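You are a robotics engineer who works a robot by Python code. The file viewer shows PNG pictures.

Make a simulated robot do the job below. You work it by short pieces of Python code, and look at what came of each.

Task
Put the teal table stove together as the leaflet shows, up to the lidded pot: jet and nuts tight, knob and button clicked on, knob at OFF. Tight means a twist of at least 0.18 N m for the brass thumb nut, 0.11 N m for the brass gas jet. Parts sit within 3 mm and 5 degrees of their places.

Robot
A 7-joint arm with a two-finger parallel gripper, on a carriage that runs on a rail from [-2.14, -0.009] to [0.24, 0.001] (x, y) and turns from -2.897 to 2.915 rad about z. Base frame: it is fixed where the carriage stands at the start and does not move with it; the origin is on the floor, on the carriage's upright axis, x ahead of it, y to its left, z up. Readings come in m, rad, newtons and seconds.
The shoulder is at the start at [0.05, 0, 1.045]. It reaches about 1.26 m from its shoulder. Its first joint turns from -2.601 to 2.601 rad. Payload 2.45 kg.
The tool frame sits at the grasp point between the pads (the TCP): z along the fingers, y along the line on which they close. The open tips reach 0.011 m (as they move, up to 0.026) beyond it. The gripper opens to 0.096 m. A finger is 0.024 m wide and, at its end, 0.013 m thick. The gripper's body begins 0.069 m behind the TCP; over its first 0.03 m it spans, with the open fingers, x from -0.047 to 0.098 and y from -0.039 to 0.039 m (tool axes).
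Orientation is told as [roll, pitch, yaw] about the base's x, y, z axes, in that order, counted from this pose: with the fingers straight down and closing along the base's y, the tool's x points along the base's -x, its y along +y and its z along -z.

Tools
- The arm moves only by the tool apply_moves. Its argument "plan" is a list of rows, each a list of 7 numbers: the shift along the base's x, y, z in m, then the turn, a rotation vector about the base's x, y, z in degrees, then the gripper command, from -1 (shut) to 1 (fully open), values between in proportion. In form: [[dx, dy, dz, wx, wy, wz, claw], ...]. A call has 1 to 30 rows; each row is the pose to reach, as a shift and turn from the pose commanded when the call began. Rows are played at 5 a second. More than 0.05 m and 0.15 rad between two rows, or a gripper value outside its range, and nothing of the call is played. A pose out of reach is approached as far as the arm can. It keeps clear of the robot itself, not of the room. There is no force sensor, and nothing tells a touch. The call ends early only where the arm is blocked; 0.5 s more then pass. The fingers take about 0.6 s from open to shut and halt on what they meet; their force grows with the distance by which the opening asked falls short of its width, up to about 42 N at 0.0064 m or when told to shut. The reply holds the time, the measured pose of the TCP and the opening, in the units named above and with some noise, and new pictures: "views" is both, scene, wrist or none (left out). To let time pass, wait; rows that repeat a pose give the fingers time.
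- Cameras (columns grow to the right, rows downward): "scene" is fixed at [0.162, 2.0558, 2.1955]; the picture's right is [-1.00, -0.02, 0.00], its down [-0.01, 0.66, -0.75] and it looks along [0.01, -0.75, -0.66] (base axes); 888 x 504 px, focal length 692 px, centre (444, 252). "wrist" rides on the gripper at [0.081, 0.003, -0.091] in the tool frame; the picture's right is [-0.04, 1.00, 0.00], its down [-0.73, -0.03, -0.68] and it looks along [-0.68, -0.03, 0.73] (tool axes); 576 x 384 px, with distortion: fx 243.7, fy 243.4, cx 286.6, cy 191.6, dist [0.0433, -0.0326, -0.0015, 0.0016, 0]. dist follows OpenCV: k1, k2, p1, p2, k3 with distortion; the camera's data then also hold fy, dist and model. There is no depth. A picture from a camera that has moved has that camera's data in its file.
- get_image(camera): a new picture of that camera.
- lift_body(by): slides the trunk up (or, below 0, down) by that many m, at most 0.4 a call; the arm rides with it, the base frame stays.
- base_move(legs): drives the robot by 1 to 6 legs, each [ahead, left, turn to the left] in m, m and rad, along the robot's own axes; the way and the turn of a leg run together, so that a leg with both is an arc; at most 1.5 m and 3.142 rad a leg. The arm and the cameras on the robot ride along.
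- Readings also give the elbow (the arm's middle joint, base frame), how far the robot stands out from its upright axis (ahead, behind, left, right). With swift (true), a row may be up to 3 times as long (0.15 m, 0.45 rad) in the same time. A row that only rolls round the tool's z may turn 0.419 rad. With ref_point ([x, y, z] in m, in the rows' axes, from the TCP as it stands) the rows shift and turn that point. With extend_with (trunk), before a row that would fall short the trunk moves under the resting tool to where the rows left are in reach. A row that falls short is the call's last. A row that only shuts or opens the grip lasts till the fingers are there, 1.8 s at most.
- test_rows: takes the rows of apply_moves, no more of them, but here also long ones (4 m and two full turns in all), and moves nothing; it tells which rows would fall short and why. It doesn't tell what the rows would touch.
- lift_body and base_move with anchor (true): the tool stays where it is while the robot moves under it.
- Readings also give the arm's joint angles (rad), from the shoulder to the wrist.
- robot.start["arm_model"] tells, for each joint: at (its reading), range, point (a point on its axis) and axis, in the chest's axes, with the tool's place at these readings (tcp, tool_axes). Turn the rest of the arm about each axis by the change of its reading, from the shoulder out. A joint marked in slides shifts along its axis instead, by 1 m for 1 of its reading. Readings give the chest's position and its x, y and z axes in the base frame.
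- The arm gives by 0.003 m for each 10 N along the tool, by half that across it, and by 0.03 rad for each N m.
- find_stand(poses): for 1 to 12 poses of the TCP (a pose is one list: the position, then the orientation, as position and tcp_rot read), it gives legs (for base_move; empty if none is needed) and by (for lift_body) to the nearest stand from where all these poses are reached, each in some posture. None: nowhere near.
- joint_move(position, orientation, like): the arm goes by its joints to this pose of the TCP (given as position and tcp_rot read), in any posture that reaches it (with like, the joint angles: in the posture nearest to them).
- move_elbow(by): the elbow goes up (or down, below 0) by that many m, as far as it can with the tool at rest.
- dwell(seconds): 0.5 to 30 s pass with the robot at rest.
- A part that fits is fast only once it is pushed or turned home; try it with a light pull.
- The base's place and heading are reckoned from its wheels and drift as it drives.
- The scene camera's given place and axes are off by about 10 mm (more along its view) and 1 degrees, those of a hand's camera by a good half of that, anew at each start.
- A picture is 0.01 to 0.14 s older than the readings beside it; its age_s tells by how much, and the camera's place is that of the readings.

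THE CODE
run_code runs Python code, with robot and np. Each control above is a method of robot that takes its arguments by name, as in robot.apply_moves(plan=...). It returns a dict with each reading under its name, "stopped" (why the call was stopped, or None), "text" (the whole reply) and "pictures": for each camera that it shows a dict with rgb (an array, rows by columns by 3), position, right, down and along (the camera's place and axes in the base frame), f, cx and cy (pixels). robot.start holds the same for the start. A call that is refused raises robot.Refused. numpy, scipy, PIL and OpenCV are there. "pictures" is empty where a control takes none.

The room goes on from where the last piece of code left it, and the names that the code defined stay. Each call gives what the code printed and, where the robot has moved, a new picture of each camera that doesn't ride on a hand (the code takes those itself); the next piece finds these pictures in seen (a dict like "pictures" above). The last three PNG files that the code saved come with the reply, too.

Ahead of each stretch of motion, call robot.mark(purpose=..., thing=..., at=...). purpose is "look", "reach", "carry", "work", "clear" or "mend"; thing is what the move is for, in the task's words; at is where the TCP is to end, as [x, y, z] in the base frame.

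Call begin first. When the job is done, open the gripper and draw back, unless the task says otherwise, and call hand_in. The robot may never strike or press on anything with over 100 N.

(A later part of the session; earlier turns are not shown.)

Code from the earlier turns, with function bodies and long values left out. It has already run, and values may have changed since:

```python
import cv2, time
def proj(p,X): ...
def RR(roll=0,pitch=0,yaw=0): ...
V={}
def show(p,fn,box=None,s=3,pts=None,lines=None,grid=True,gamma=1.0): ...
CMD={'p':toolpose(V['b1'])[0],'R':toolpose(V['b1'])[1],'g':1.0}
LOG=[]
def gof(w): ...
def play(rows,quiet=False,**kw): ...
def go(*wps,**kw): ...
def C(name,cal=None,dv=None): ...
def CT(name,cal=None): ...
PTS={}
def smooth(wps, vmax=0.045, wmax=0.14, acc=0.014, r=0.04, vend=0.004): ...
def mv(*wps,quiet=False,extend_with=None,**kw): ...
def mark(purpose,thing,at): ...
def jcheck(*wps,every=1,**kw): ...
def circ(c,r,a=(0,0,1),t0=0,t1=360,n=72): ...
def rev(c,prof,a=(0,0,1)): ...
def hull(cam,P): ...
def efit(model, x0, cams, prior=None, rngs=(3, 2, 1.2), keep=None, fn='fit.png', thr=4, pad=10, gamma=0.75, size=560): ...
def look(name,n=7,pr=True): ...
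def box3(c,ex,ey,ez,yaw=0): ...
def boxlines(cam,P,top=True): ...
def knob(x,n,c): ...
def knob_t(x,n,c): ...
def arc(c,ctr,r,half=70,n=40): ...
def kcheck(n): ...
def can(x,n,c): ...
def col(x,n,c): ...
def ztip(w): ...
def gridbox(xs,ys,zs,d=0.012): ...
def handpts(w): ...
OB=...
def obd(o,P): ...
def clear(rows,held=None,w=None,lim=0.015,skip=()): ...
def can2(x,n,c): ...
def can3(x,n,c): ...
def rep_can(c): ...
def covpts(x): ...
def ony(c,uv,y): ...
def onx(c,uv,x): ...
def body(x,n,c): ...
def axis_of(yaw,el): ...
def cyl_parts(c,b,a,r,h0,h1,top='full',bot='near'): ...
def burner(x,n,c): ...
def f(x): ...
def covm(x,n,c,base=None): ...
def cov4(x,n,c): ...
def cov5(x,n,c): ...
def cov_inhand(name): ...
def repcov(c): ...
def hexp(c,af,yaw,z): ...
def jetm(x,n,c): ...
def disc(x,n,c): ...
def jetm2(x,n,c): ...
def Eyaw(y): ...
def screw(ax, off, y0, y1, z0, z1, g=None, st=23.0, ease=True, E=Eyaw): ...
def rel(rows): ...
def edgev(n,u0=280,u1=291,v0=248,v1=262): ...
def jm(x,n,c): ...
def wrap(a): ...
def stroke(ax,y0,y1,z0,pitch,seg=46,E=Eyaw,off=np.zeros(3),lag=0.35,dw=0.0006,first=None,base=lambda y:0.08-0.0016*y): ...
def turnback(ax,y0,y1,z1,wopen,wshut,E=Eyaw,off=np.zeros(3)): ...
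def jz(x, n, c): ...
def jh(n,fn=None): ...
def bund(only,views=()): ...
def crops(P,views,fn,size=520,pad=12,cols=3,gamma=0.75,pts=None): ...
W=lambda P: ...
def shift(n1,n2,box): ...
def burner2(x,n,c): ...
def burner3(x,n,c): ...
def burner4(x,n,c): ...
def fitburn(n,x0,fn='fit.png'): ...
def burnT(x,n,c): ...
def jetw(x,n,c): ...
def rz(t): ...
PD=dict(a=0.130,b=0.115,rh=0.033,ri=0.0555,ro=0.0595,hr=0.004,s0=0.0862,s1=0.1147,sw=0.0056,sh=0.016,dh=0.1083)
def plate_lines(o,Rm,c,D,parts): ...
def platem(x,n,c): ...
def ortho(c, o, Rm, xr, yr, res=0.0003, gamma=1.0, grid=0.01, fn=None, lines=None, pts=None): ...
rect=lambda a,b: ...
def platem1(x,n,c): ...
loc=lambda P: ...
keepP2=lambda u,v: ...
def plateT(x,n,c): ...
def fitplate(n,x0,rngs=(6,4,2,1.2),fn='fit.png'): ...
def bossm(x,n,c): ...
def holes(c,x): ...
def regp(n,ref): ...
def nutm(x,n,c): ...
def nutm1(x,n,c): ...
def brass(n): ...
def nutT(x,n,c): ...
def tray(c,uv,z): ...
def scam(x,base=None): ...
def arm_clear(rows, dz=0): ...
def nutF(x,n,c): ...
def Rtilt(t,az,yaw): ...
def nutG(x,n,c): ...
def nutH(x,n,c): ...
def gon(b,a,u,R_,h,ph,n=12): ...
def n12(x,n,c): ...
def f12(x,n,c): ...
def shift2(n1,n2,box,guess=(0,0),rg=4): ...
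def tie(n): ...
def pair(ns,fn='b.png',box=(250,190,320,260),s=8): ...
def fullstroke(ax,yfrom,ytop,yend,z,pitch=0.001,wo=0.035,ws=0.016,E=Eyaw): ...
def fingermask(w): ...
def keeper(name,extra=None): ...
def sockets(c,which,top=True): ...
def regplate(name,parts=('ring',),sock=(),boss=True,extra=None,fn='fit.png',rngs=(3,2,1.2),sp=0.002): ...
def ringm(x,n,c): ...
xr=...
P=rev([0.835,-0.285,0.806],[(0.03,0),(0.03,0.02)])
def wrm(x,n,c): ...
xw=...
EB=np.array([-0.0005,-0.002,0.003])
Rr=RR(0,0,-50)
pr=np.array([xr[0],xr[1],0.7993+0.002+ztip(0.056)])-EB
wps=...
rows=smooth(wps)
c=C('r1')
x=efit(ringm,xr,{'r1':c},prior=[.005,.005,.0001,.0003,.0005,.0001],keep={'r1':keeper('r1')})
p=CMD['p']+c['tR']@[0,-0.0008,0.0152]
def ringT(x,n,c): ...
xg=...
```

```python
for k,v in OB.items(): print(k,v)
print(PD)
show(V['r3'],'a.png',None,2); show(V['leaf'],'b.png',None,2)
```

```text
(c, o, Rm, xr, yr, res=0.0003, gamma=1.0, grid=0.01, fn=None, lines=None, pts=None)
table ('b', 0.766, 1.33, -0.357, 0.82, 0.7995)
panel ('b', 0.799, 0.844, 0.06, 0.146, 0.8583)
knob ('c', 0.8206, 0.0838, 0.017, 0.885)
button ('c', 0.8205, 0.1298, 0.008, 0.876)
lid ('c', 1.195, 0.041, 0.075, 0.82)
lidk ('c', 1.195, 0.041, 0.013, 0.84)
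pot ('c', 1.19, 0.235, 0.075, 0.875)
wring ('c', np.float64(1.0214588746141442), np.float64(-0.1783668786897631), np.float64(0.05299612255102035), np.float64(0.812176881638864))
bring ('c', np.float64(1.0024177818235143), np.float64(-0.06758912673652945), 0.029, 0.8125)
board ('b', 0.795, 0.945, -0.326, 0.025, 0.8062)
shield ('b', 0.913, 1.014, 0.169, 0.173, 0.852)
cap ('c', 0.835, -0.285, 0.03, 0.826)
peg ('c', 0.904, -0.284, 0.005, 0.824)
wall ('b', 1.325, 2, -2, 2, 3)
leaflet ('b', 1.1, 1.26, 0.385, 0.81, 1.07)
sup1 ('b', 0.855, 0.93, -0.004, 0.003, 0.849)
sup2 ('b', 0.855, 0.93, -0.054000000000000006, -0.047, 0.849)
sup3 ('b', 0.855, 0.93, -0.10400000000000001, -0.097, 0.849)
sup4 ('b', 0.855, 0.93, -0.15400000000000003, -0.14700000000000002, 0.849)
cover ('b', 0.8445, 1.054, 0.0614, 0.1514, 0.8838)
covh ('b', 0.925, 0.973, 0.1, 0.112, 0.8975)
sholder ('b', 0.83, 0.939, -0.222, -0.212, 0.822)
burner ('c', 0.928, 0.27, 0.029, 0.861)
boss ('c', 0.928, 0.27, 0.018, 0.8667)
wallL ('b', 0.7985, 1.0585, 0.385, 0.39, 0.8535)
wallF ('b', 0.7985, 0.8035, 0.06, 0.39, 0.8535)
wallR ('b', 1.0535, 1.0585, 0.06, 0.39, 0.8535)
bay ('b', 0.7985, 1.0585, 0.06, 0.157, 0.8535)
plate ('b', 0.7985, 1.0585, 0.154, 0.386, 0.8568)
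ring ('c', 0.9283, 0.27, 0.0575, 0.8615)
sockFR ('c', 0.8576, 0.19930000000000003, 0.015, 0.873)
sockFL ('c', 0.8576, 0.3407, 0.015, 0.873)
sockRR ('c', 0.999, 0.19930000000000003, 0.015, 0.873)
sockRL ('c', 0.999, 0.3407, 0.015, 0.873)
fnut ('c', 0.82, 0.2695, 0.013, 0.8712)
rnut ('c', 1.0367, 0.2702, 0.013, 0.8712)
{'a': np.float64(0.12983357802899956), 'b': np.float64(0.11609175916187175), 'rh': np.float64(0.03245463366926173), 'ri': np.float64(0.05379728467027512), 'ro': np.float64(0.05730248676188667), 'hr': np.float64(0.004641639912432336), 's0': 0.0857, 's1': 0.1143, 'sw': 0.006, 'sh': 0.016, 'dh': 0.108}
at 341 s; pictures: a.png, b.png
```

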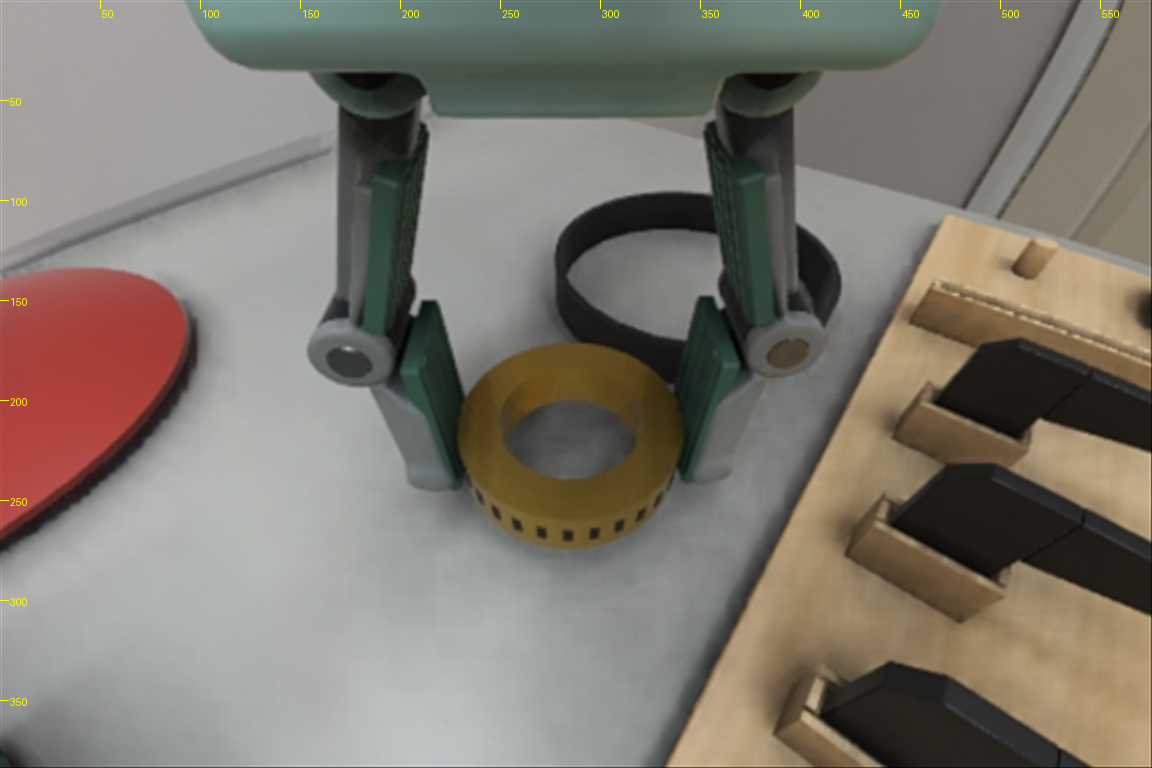

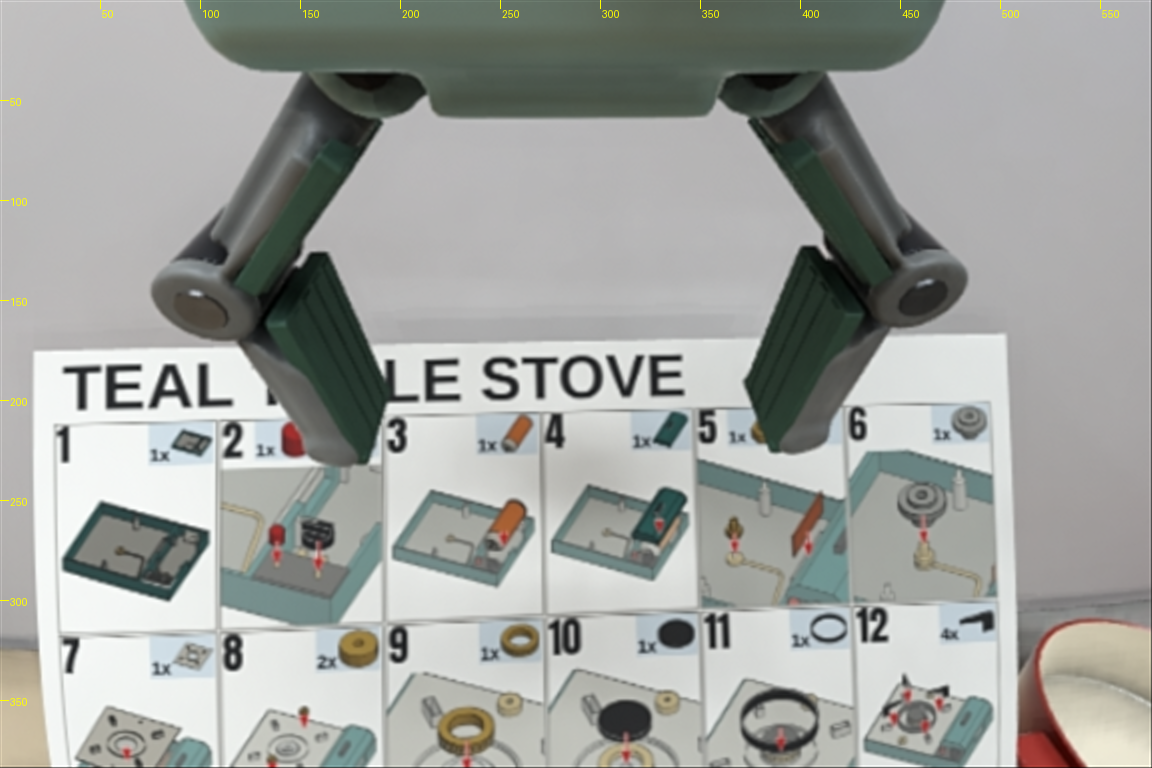

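```python
show(V['leaf'],'a.png',(180,295,510,384),4,grid=False)
show(V['st2'],'b.png',None,2); show(V['st3'],'c.png',None,2)
```

```text
at 341 s; pictures: a.png, b.png, c.png
```

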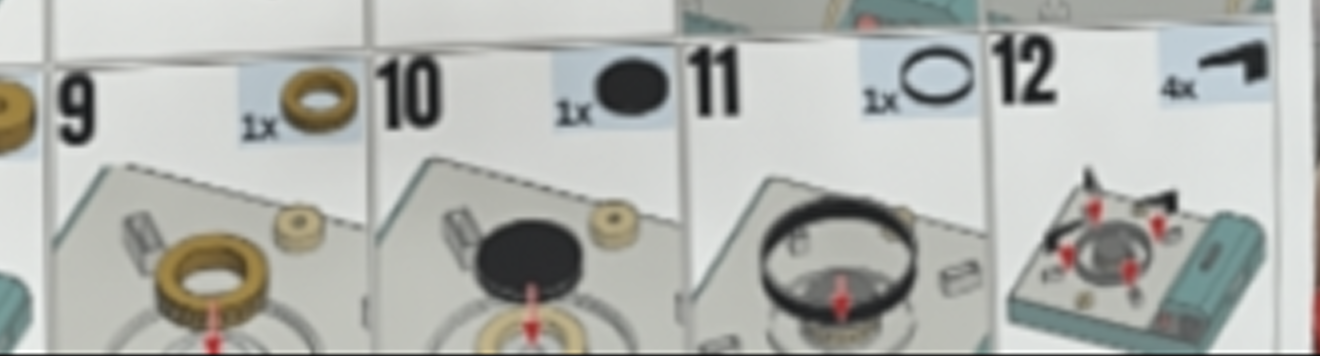

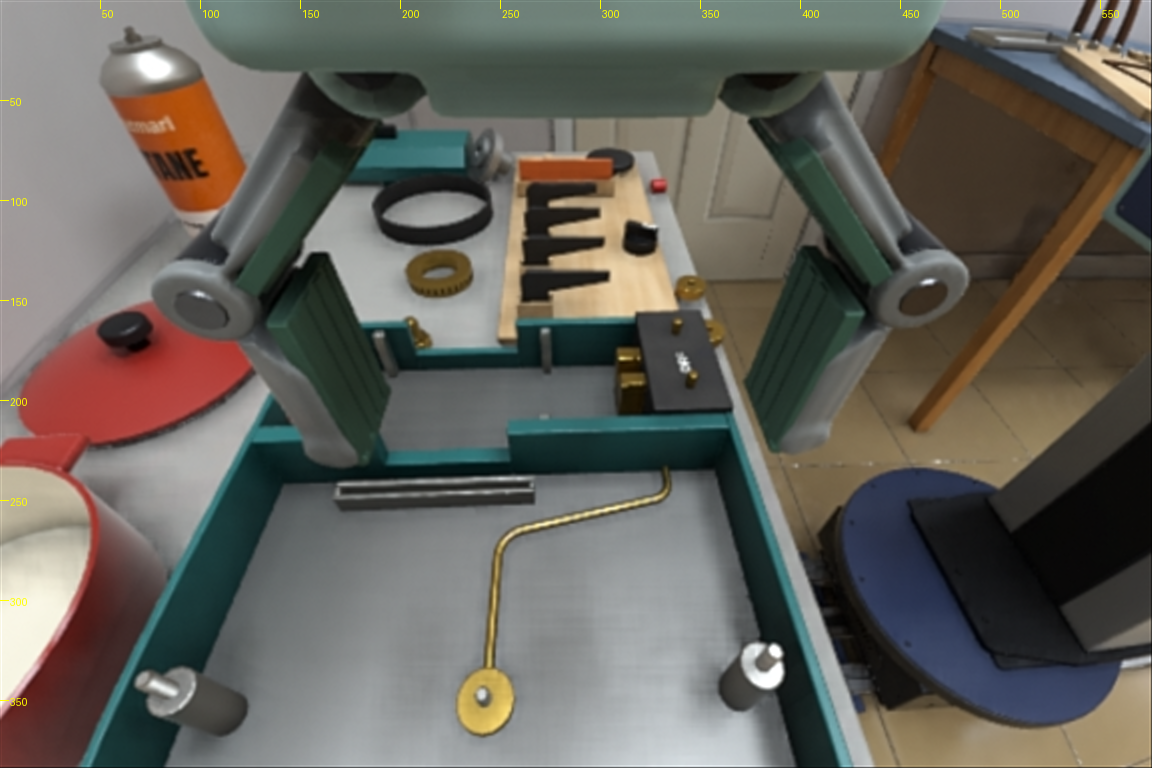

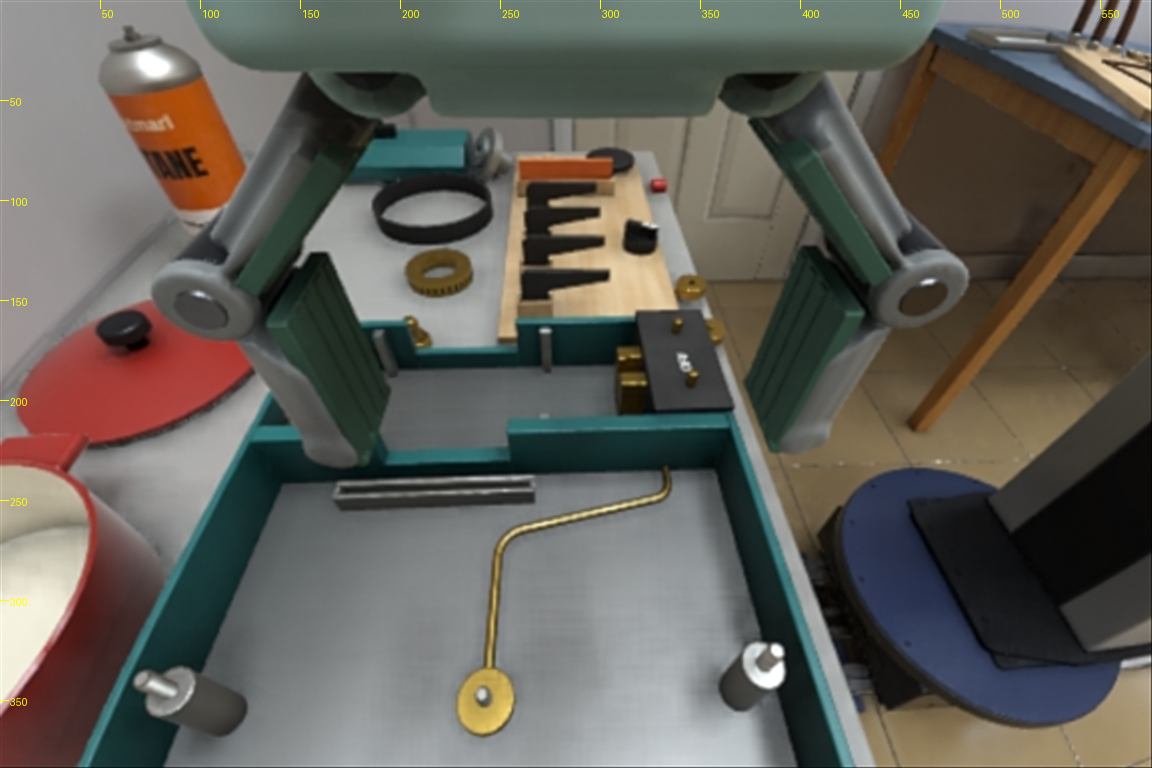

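```python
Rg=RR(0,0,-45)
held=rev(xg[:3],[(0.029,0),(0.029,0.0138)],(0,0,-1))
E=Eyaw(-45)
tgt=np.array([0.9282,0.2699,0.8666+0.02])-Rg@xg[:3]-E
wps=[dict(p=[0.998,-0.04,0.935],r=0.05),dict(p=[0.95,0.16,0.955],R=Rg,r=0.05),dict(p=tgt+[0,-0.005,0.03],r=0.03),dict(p=tgt)]
OB.pop('bring',None)
rows=smooth(wps); clear(rows,held=held,w=0.058,lim=0.025); jcheck(*wps)
mark('carry','brass burner ring',tgt-[0,0,0.0258])
play(rows); look('r4')
c=regplate('r4',sock=('FR','RL','FL'),boss=False)
show(V['r4'],'a.png',None,2,lines=[proj(c,circ(PTS['boss'],0.018))])
```

```text
clearance mm (row of 13): {'held:boss': (22.2, 12), 'boss': (23.9, 12), 'held:ring': (24.8, 12)}
13 rows; min [-0.38  1.54  0.13  0.13  0.   -1.66  0.79] max [ 0.08  1.66  0.15  0.15  0.   -1.54  1.17] end [-0.38  1.6   0.14  0.14  0.   -1.6   1.17] OK max step [0.06 0.05 0.   0.   0.   0.05 0.06]
t 344.3 cmd [0.9278 0.2734 0.9076] [  0.   0. -45.] read [0.927, 0.272, 0.9136] [  0.    -0.11 -45.21] w 0.0578 q [-0.377, 1.607, 0.136, 0.136, -0.002, -1.606, 1.169]
r4 pose [0.9273 0.2735 0.9137] [  0.    -0.06 -45.25] err mm [-0.4  0.   6.1] deg [-0.04 -0.04 -0.25] spread [1.5 1.5 1.8]
fit [-0.002   0.001  -0.0006  0.0007 -0.0002  0.0009] sd [0.0048 0.0037 0.0017 0.0002 0.0003 0.0003] rms px 0.51 n 455
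tp [0.9281 0.2732 0.9146] err [ 0.3 -0.2  7. ]
at 344 s; pictures: scene, fit.png, a.png
```

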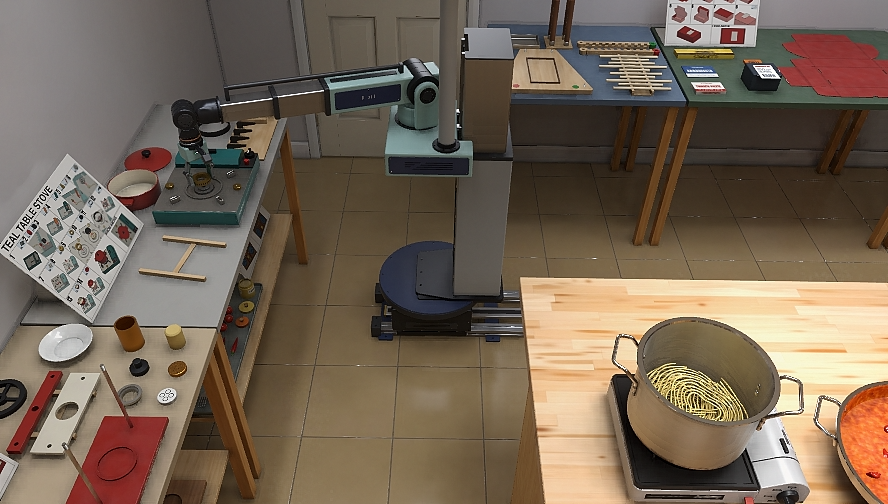

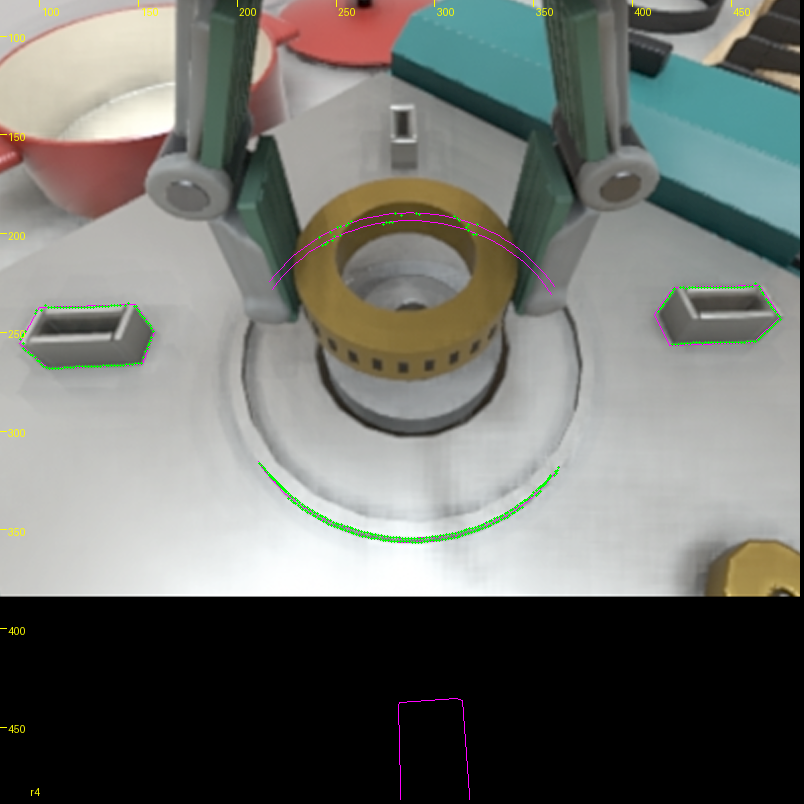

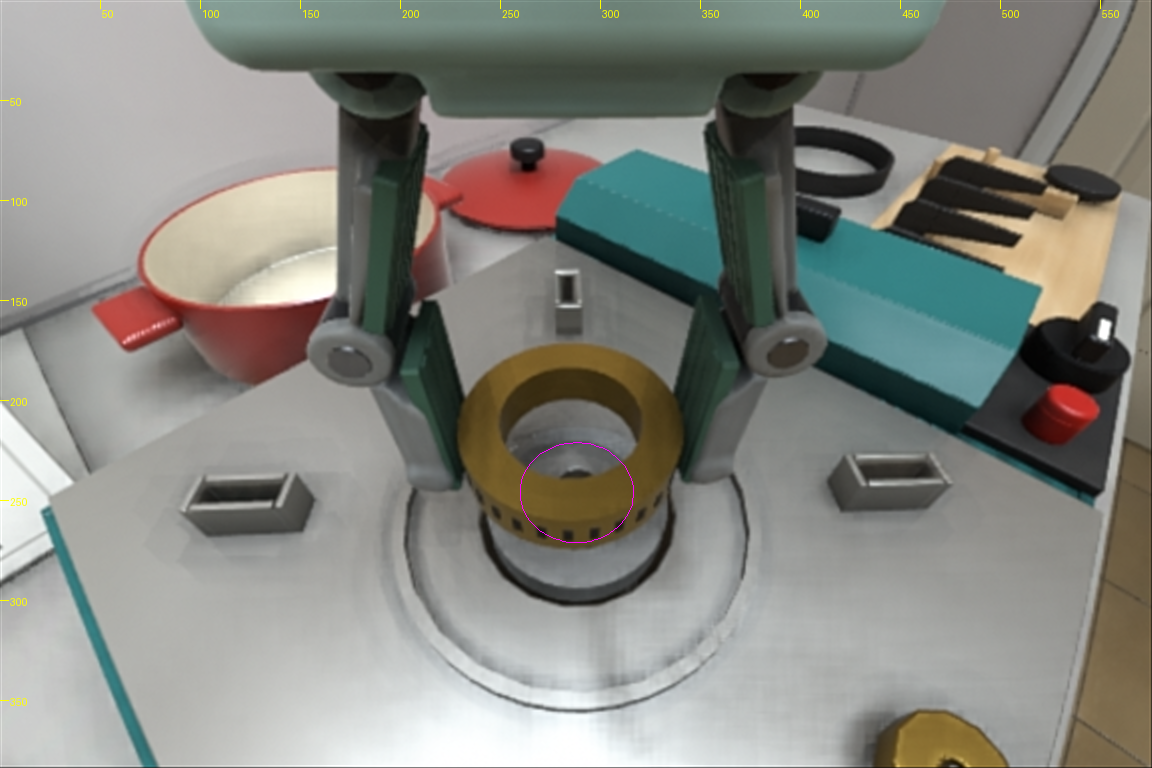

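```python
look('r4')
ex=lambda u,v: ((u-285)/60)**2+((v-222)/55)**2>1
c=regplate('r4',sock=('FR','RL','RR'),boss=False,extra=ex)
xg=efit(ringT,xg,{'r4':CT('r4')},prior=[.005,.005,.005,.02,.02],keep={'r4':keeper('r4')},fn='b.png')
print(c.keys())
b=c['tp']+c['tR']@xg[:3]; print('ring bottom',b,(b-PTS['boss'])*1e3)
print(LOG[-1][1]['text'])
```

```text
r4 pose [0.9273 0.2735 0.9137] [  0.    -0.06 -45.25] err mm [-0.4  0.   6.1] deg [-0.04 -0.04 -0.25] spread [1.5 1.5 1.8]
fit [ 0.0001  0.0003  0.0005  0.0008 -0.0001  0.0013] sd [0.0012 0.0016 0.0012 0.0001 0.0001 0.0003] rms px 0.49 n 470
tp [0.9281 0.2733 0.915 ] err [ 0.3 -0.1  7.4]
fit [-0.0006 -0.0002  0.0239  0.0031  0.0021] sd [0.0003 0.0001 0.0003 0.0077 0.0087] rms px 0.26 n 291
dict_keys(['position', 'right', 'down', 'along', 'f', 'cx', 'cy', 'fy', 'dist', 'model', 'age_s', 'rgb', 'fused', 'r', 'cmd', 'tp', 'tR'])
ring bottom [0.9284 0.2728 0.891 ] [ 0.2178  2.8751 24.4406]
time_s: 344.3
position: [0.927, 0.272, 0.9136]
tcp_rot: [0.0, -0.002, -0.789]
grip_width: 0.0578
joint angles: [-0.377, 1.607, 0.136, 0.136, -0.002, -1.606, 1.169]
elbow: [0.8337, 0.2351, 1.1262]
joints allow a turn about the tool's z of: [1.745, -4.014]
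trunk travel left (down, up): [-0.61, 0.1]
robot x, y, heading: [0.2004, 0.0014, -0.002]
stands out: [0.778, 2.549, 0.357, 0.219]
chest position: [0.1977, 0.0012, 1.1039]
chest axes: [[1.0, 0.0023, -0.0001], [-0.0023, 1.0, 0.0], [0.0001, 0.0, 1.0]]
at 344 s; pictures: fit.png, b.png
```

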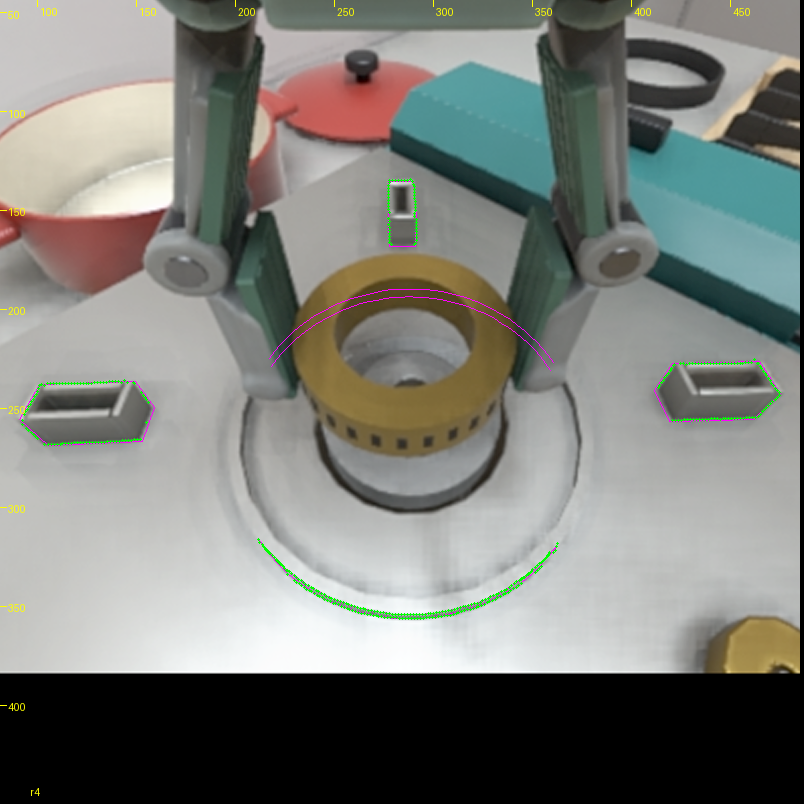

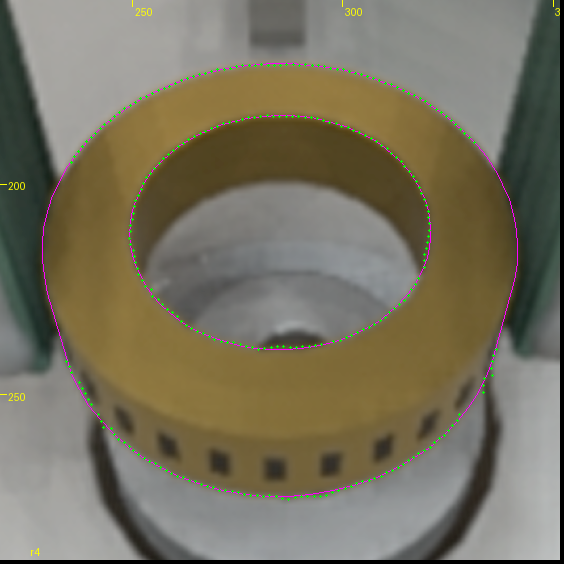

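```python
print('r3 err',C('r3')['tp']-V['r3']['cmd']['p'])
p=CMD['p']+np.array([-0.0002,-0.0025,-0.0214])
mv(dict(p=CMD['p']+[-0.0002,-0.0025,-0.012],r=0.004),dict(p=p),vmax=0.012)
look('r5')
c=regplate('r5',sock=('FR','RL','RR'),boss=False,extra=ex)
b=c['tp']+c['tR']@xg[:3]; print('ring bottom',b,(b-PTS['boss'])*1e3)
show(V['r5'],'a.png',(200,150,370,320),5,lines=[proj(c,circ(PTS['boss'],0.018)),proj(c,circ(PTS['boss'],0.0064))],gamma=0.8)
```

```text
r3 err [-0.0006 -0.0017  0.0009]
t 345.4 cmd [0.9276 0.2709 0.8862] [  0.   0. -45.] read [0.9273, 0.2675, 0.8914] [  0.11  -0.11 -45.21] w 0.0578 q [-0.374, 1.576, 0.134, 0.134, 0.0, -1.574, 1.164]
r5 pose [0.9262 0.2695 0.8911] [  0.07  -0.11 -45.18] err mm [-1.3 -1.5  4.9] deg [-0.03 -0.12 -0.18] spread [1.3 1.4 1.5]
fit [ 0.0008  0.0066 -0.0036  0.0014 -0.0003  0.0006] sd [0.0021 0.0029 0.0014 0.0001 0.0001 0.0002] rms px 0.61 n 601
tp [0.9276 0.2692 0.8917] err [ 0.  -1.7  5.5]
ring bottom [0.9278 0.2687 0.8678] [-0.4153 -1.2494  1.2021]
at 345 s; pictures: scene, fit.png, a.png
```

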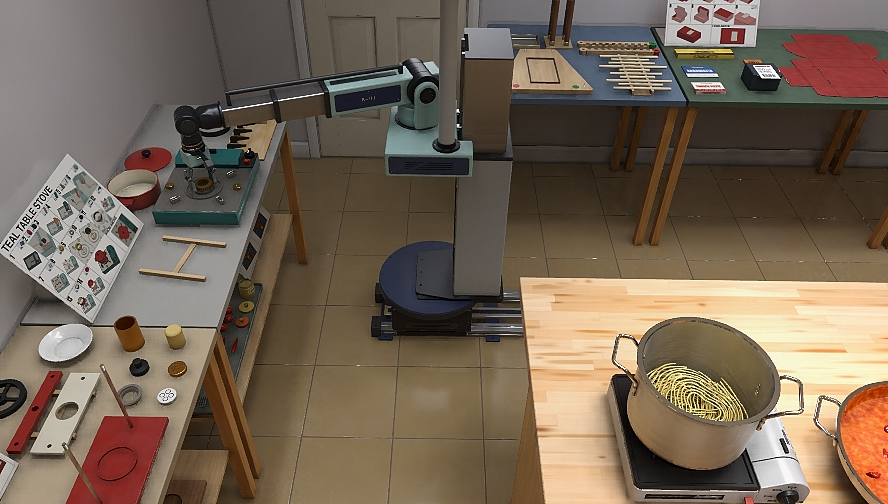

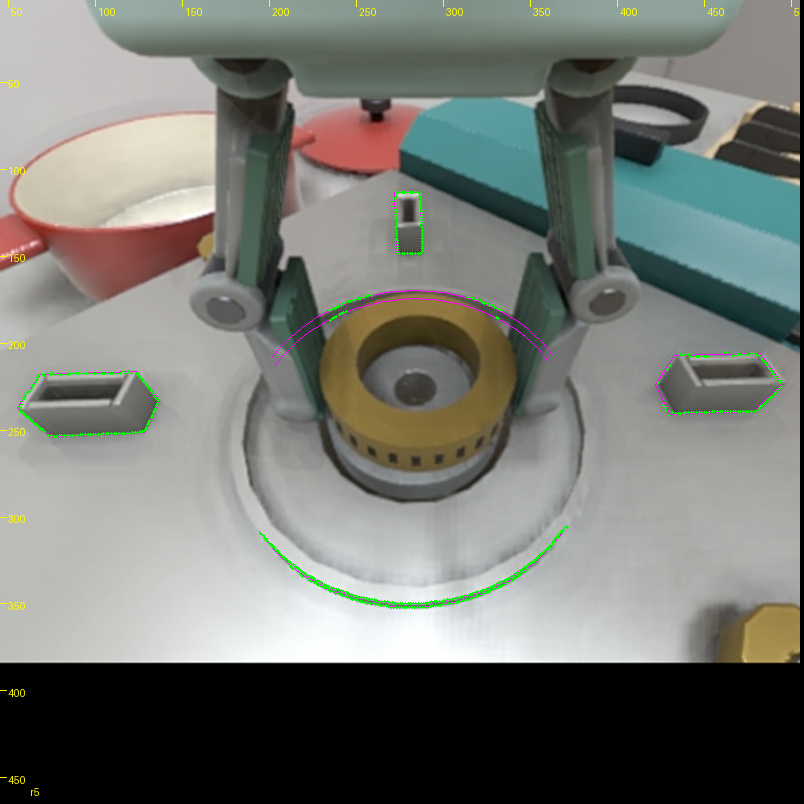

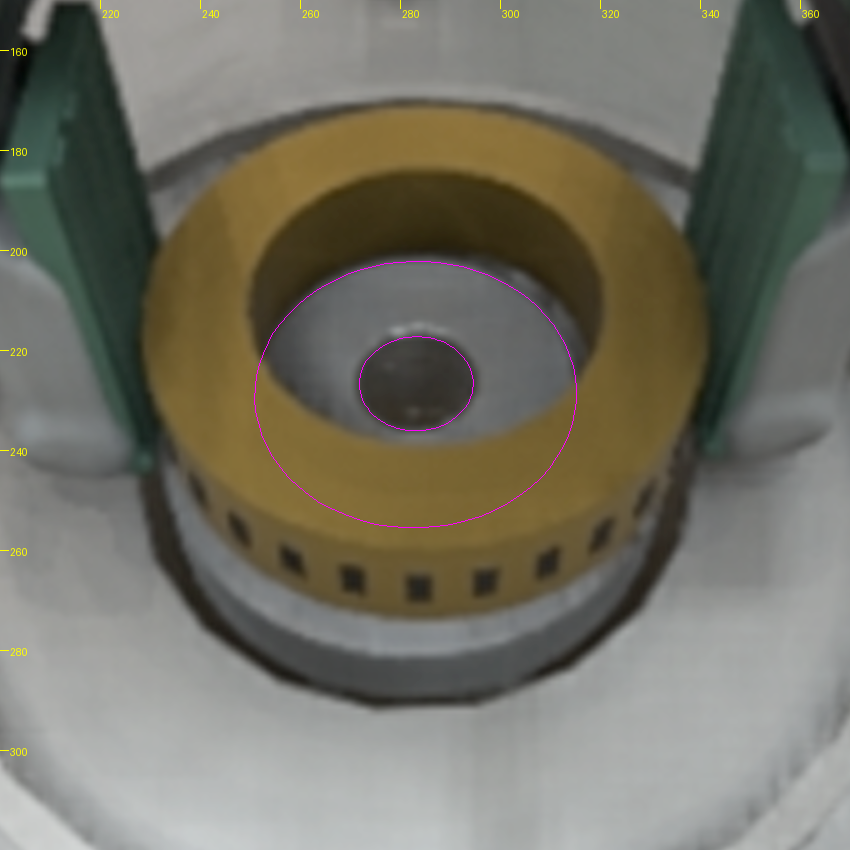

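```python
go(dict(p=CMD['p']+[0.0004,0.0010,0.0]))
look('r6')
ex=lambda u,v: ((u-285)/62)**2+((v-222)/57)**2>1
c=regplate('r6',sock=('FR','RL','RR'),boss=False,extra=ex)
b=c['tp']+c['tR']@xg[:3]; print('ring bottom',b,(b-PTS['boss'])*1e3)
# direct: burner hole in the tool frame
ct=CT('r6')
xh=efit(lambda x,n,cc:[proj(cc,circ([x[0],x[1],0.0239+b[2]-0.8666],0.0064))],[-0.0006,-0.0002],{'r6':ct},fn='b.png'); print('hole-ring (tool) mm',(xh-xg[:2])*1e3)
show(V['r6'],'a.png',(200,150,370,320),5,lines=[proj(c,circ(PTS['boss'],0.018)),proj(c,circ(PTS['boss'],0.0064))],gamma=0.8)
```

```text
t 345.8 cmd [0.928  0.2719 0.8862] [  0.   0. -45.] read [0.9274, 0.2677, 0.8914] [  0.11   0.   -45.21] w 0.0578 q [-0.374, 1.576, 0.134, 0.134, 0.0, -1.574, 1.164]
r6 pose [0.9267 0.2699 0.8911] [  0.07  -0.04 -45.18] err mm [-1.3 -2.1  4.9] deg [ 0.02 -0.07 -0.18] spread [2.1 1.6 1.7]
fit [ 0.0002  0.0037 -0.0019  0.0014 -0.      0.0003] sd [0.0012 0.0033 0.0015 0.0001 0.0001 0.0002] rms px 0.54 n 592
tp [0.9281 0.2698 0.8914] err [ 0.1 -2.1  5.2]
ring bottom [0.9283 0.2693 0.8675] [ 0.1072 -0.6122  0.8722]
fit [-0.0002  0.001 ] sd [0.0004 0.0004] rms px 0.65 n 43
hole-ring (tool) mm [0.3807 1.2019]
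at 346 s; pictures: scene, fit.png, b.png, a.png
```

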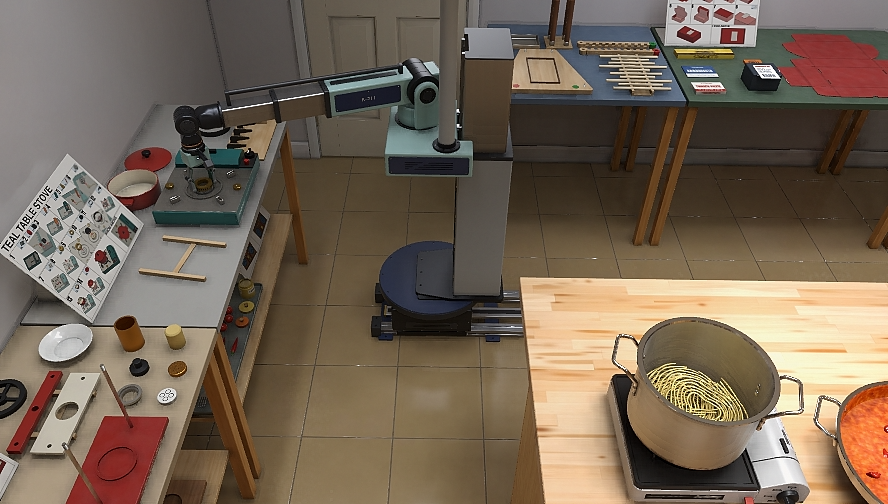

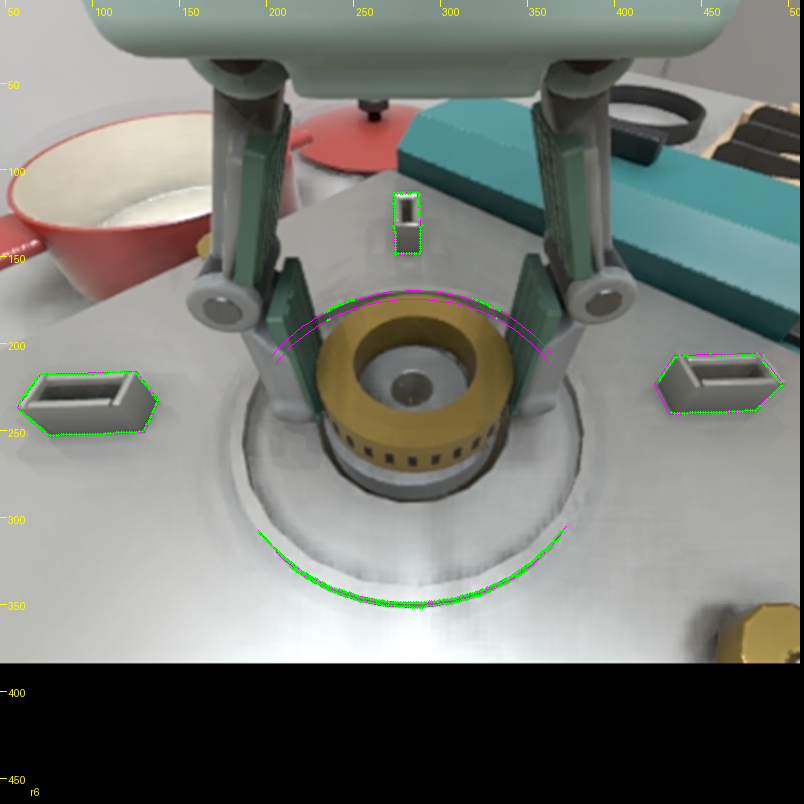

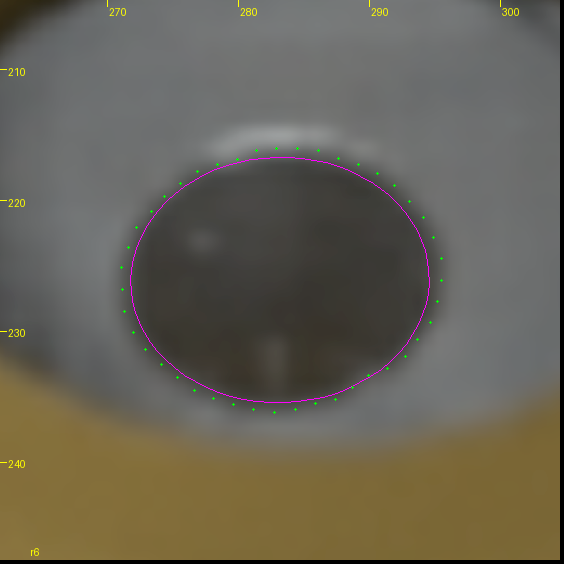

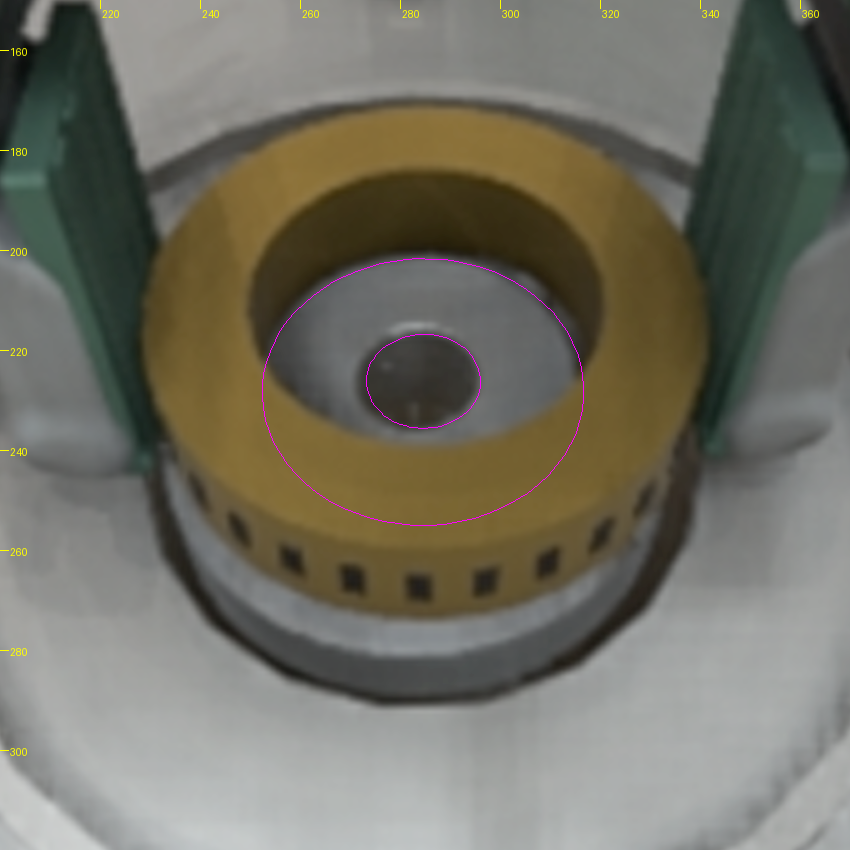

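```python
go(dict(p=CMD['p']+[0.0002,0.0010,0.0]))
look('r7'); ct=CT('r7')
xh=efit(lambda x,n,cc:[proj(cc,circ([x[0],x[1],0.0239+0.0010],0.0067))],[-0.0006,0.0002],{'r7':ct},fn='b.png'); d=xh-xg[:2]; print('hole-ring (tool) mm',d*1e3,'world',(CMD['R'][:,:2]@d*1e3).round(2))
c=regplate('r7',sock=('FR','RL','RR'),boss=False,extra=ex,fn=None)
b=c['tp']+c['tR']@xg[:3]; print('ring bottom',b,(b-PTS['boss'])*1e3)
```

```text
t 346.3 cmd [0.9282 0.2729 0.8862] [  0.   0. -45.] read [0.9272, 0.2698, 0.8904] [  0.11   0.   -45.21] w 0.0578 q [-0.374, 1.576, 0.136, 0.136, 0.0, -1.574, 1.164]
r7 pose [0.9281 0.2711 0.8908] [  0.08  -0.04 -45.18] err mm [-0.  -1.8  4.6] deg [ 0.02 -0.09 -0.18] spread [2.5 0.9 2.3]
fit [-0.0005  0.001 ] sd [0.0002 0.0002] rms px 0.28 n 45
hole-ring (tool) mm [0.1446 1.1306] world [0.7 0.9 0. ]
fit [ 0.0078  0.0001  0.002   0.0001 -0.0011  0.0009] sd [0.0025 0.0011 0.0013 0.0001 0.0001 0.0002] rms px 0.6 n 571
tp [0.9282 0.27   0.8916] err [ 0.  -2.9  5.4]
ring bottom [0.9285 0.2697 0.8677] [ 0.3341 -0.2297  1.0869]
at 346 s; pictures: scene, b.png
```

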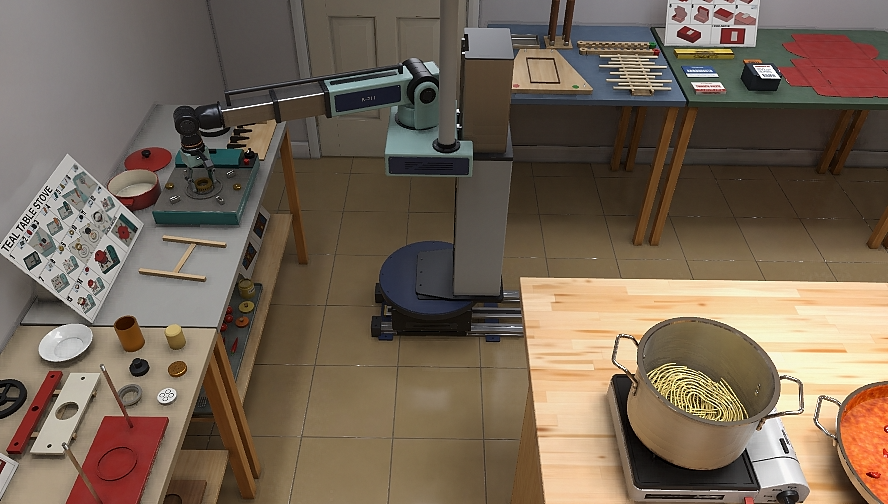

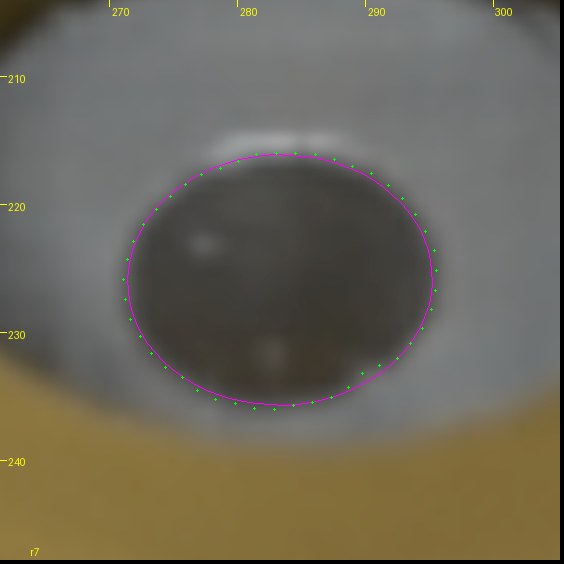

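```python
def shift(a,b,box):
    x0,y0,x1,y1=box; A=cv2.cvtColor(V[a]['rgb'],cv2.COLOR_RGB2GRAY)[y0:y1,x0:x1].astype(np.float32); B=cv2.cvtColor(V[b]['rgb'],cv2.COLOR_RGB2GRAY)[y0:y1,x0:x1].astype(np.float32)
    M=np.eye(2,3,dtype=np.float32); _,M=cv2.findTransformECC(A,B,M,cv2.MOTION_TRANSLATION); return M[:,2].round(2)
for a,b in [('r5','r6'),('r6','r7')]:
    print(a,b,[shift(a,b,bx) for bx in [(50,205,145,260),(415,195,500,250),(262,105,300,155),(266,208,300,238),(250,255,320,275)]])
print(V['r5']['r']['position'],V['r6']['r']['position'],V['r7']['r']['position'])
```

```text
r5 r6 [array([ 1.52, -0.51], dtype=float32), array([ 1.34, -0.23], dtype=float32), array([ 0.86, -0.35], dtype=float32), array([ 0.03, -0.38], dtype=float32), array([ 0. , -0.1], dtype=float32)]
r6 r7 [array([ 0.69, -0.16], dtype=float32), array([ 0.59, -0.05], dtype=float32), array([ 0.46, -0.03], dtype=float32), array([ 0.02, -0.09], dtype=float32), array([-0.03, -0.07], dtype=float32)]
[0.9273, 0.2675, 0.8914] [0.9274, 0.2677, 0.8914] [0.9272, 0.2698, 0.8904]
at 346 s; pictures: none, as the robot has not moved
```

```python
go(dict(p=CMD['p']+[0,0,0.0035]))
look('r8'); ct=CT('r8')
c=regplate('r8',sock=('FR','RL','RR'),boss=False,extra=ex,fn=None)
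b=c['tp']+c['tR']@xg[:3]; print('ring bottom',b,(b-PTS['boss'])*1e3)
xg=efit(ringT,xg,{'r8':ct},prior=[.005,.005,.005,.02,.02],keep={'r8':keeper('r8')},fn=None)
xh=efit(lambda x,n,cc:[proj(cc,circ([x[0],x[1],xg[2]+b[2]-0.8666],0.0067))],[-0.0006,0.0002],{'r8':ct},fn='b.png'); d=xh-xg[:2]; print('hole-ring (tool) mm',d*1e3,'world',(CMD['R'][:,:2]@d*1e3).round(2))
print([shift('r7','r8',bx) for bx in [(50,205,145,260),(415,195,500,250),(262,105,300,155),(266,208,300,238),(250,255,320,275)]])
show(V['r8'],'a.png',(200,150,370,320),5,lines=[proj(c,circ(PTS['boss'],0.018)),proj(c,circ(PTS['boss'],0.0064))],gamma=0.8)
```

```text
t 346.9 cmd [0.9282 0.2729 0.8897] [  0.   0. -45.] read [0.9261, 0.2708, 0.8928] [  0.    -0.11 -45.21] w 0.0578 q [-0.375, 1.578, 0.134, 0.134, -0.002, -1.578, 1.168]
r8 pose [0.9258 0.2712 0.8925] [ -0.03  -0.13 -45.22] err mm [-2.3 -1.7  2.8] deg [-0.11 -0.07 -0.22] spread [1.9 1.8 1.7]
fit [ 0.0036  0.0048 -0.0015  0.0011 -0.0001  0.0004] sd [0.003  0.0033 0.0016 0.0002 0.0001 0.0002] rms px 0.69 n 532
tp [0.9269 0.2711 0.8929] err [-1.2 -1.8  3.2]
ring bottom [0.9271 0.2706 0.869 ] [-1.0548  0.6772  2.3951]
fit [-0.0007 -0.0001  0.024   0.0009 -0.0021] sd [0.0003 0.0001 0.0003 0.0074 0.0089] rms px 0.23 n 288
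fit [-0.0025 -0.0006] sd [0.0002 0.0002] rms px 0.24 n 44
hole-ring (tool) mm [-1.7507 -0.4647] world [ 0.91 -1.57  0.  ]
[array([ 2.53, -1.21], dtype=float32), array([-1.46, -0.82], dtype=float32), array([0.34, 0.13], dtype=float32), array([ 2.67, -1.33], dtype=float32), array([ 0.3 , -0.37], dtype=float32)]
at 347 s; pictures: scene, b.png, a.png
```

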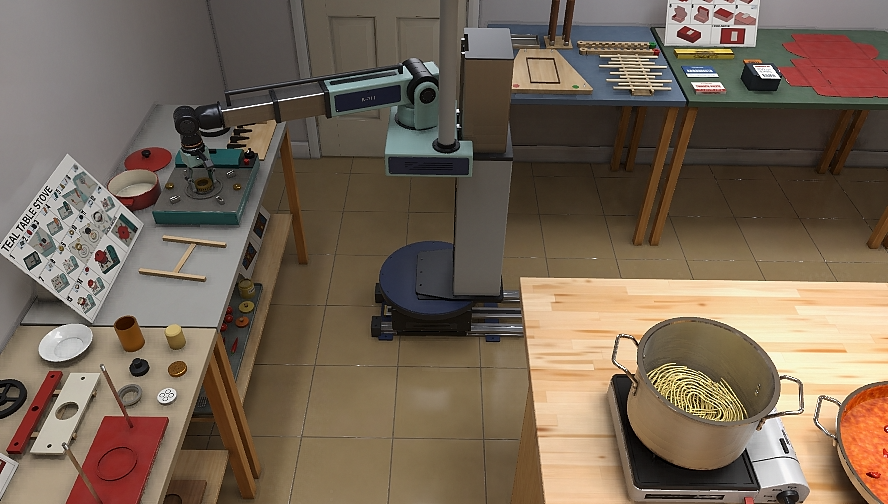

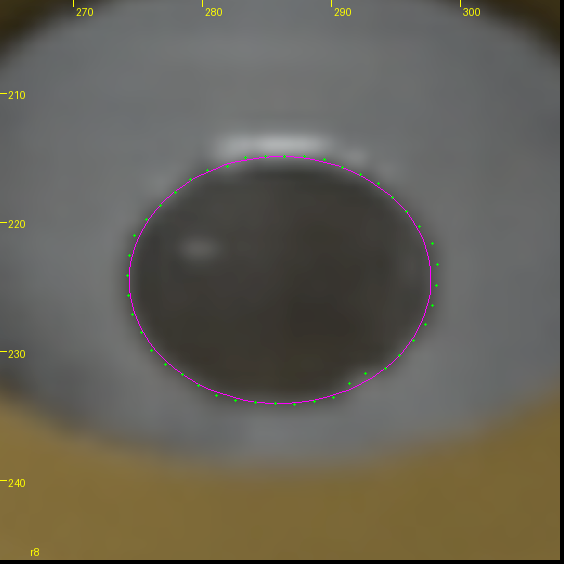

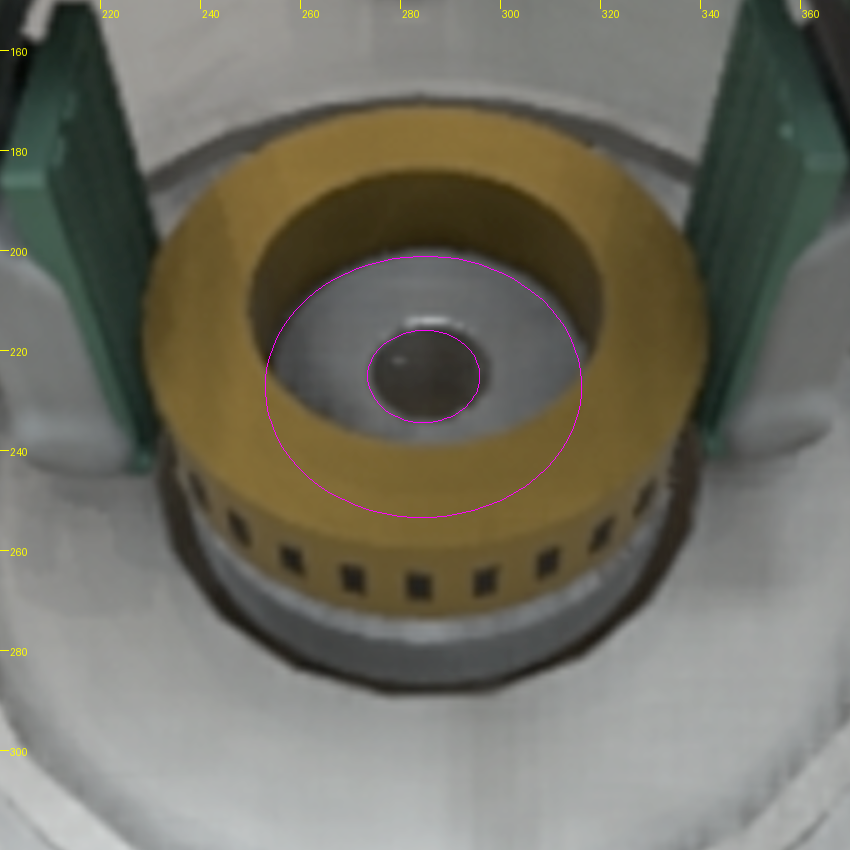

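```python
def holeoff(name,gap):
    ct=CT(name)
    xh=efit(lambda x,n,cc:[proj(cc,circ([x[0],x[1],xg[2]+gap],0.0067))],[-0.001,0.0],{name:ct},fn=None); d=xh-xg[:2]; print('hole-ring (tool) mm',(d*1e3).round(2),'world',(CMD['R'][:,:2]@d*1e3).round(2)); return CMD['R'][:,:2]@d
go(dict(p=CMD['p']+[0.0006,-0.0012,0.0]))
look('r9')
c=regplate('r9',sock=('FR','RL','RR'),boss=False,extra=ex,fn=None)
b=c['tp']+c['tR']@xg[:3]; print('ring bottom',b,(b-PTS['boss'])*1e3)
d=holeoff('r9',b[2]-0.8673)
print([shift('r8','r9',bx) for bx in [(50,205,145,260),(415,195,500,250),(262,105,300,155),(266,208,300,238),(250,255,320,275)]])
```

```text
t 347.6 cmd [0.9288 0.2717 0.8897] [  0.   0. -45.] read [0.9292, 0.2688, 0.8933] [  0.    -0.11 -45.21] w 0.0578 q [-0.374, 1.578, 0.136, 0.136, -0.002, -1.578, 1.164]
r9 pose [0.9283 0.271  0.893 ] [ -0.01  -0.11 -45.17] err mm [-0.5 -0.8  3.3] deg [-0.09 -0.07 -0.17] spread [2.4 1.9 0.8]
fit [ 0.0044  0.0002 -0.0003  0.0001 -0.0008  0.0005] sd [0.0026 0.0013 0.0011 0.0001 0.0001 0.0002] rms px 0.52 n 540
tp [0.9284 0.2701 0.8934] err [-0.4 -1.6  3.7]
ring bottom [0.9288 0.2696 0.8694] [ 0.6356 -0.3081  2.7812]
fit [-0.0001 -0.0003] sd [0.0002 0.0002] rms px 0.25 n 45
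hole-ring (tool) mm [ 0.64 -0.2 ] world [-0.59  0.31  0.  ]
[array([-0.54,  3.34], dtype=float32), array([0.08, 3.01], dtype=float32), array([-0.12,  2.06], dtype=float32), array([-0.36,  2.88], dtype=float32), array([-0.12,  0.22], dtype=float32)]
at 348 s; pictures: scene
```

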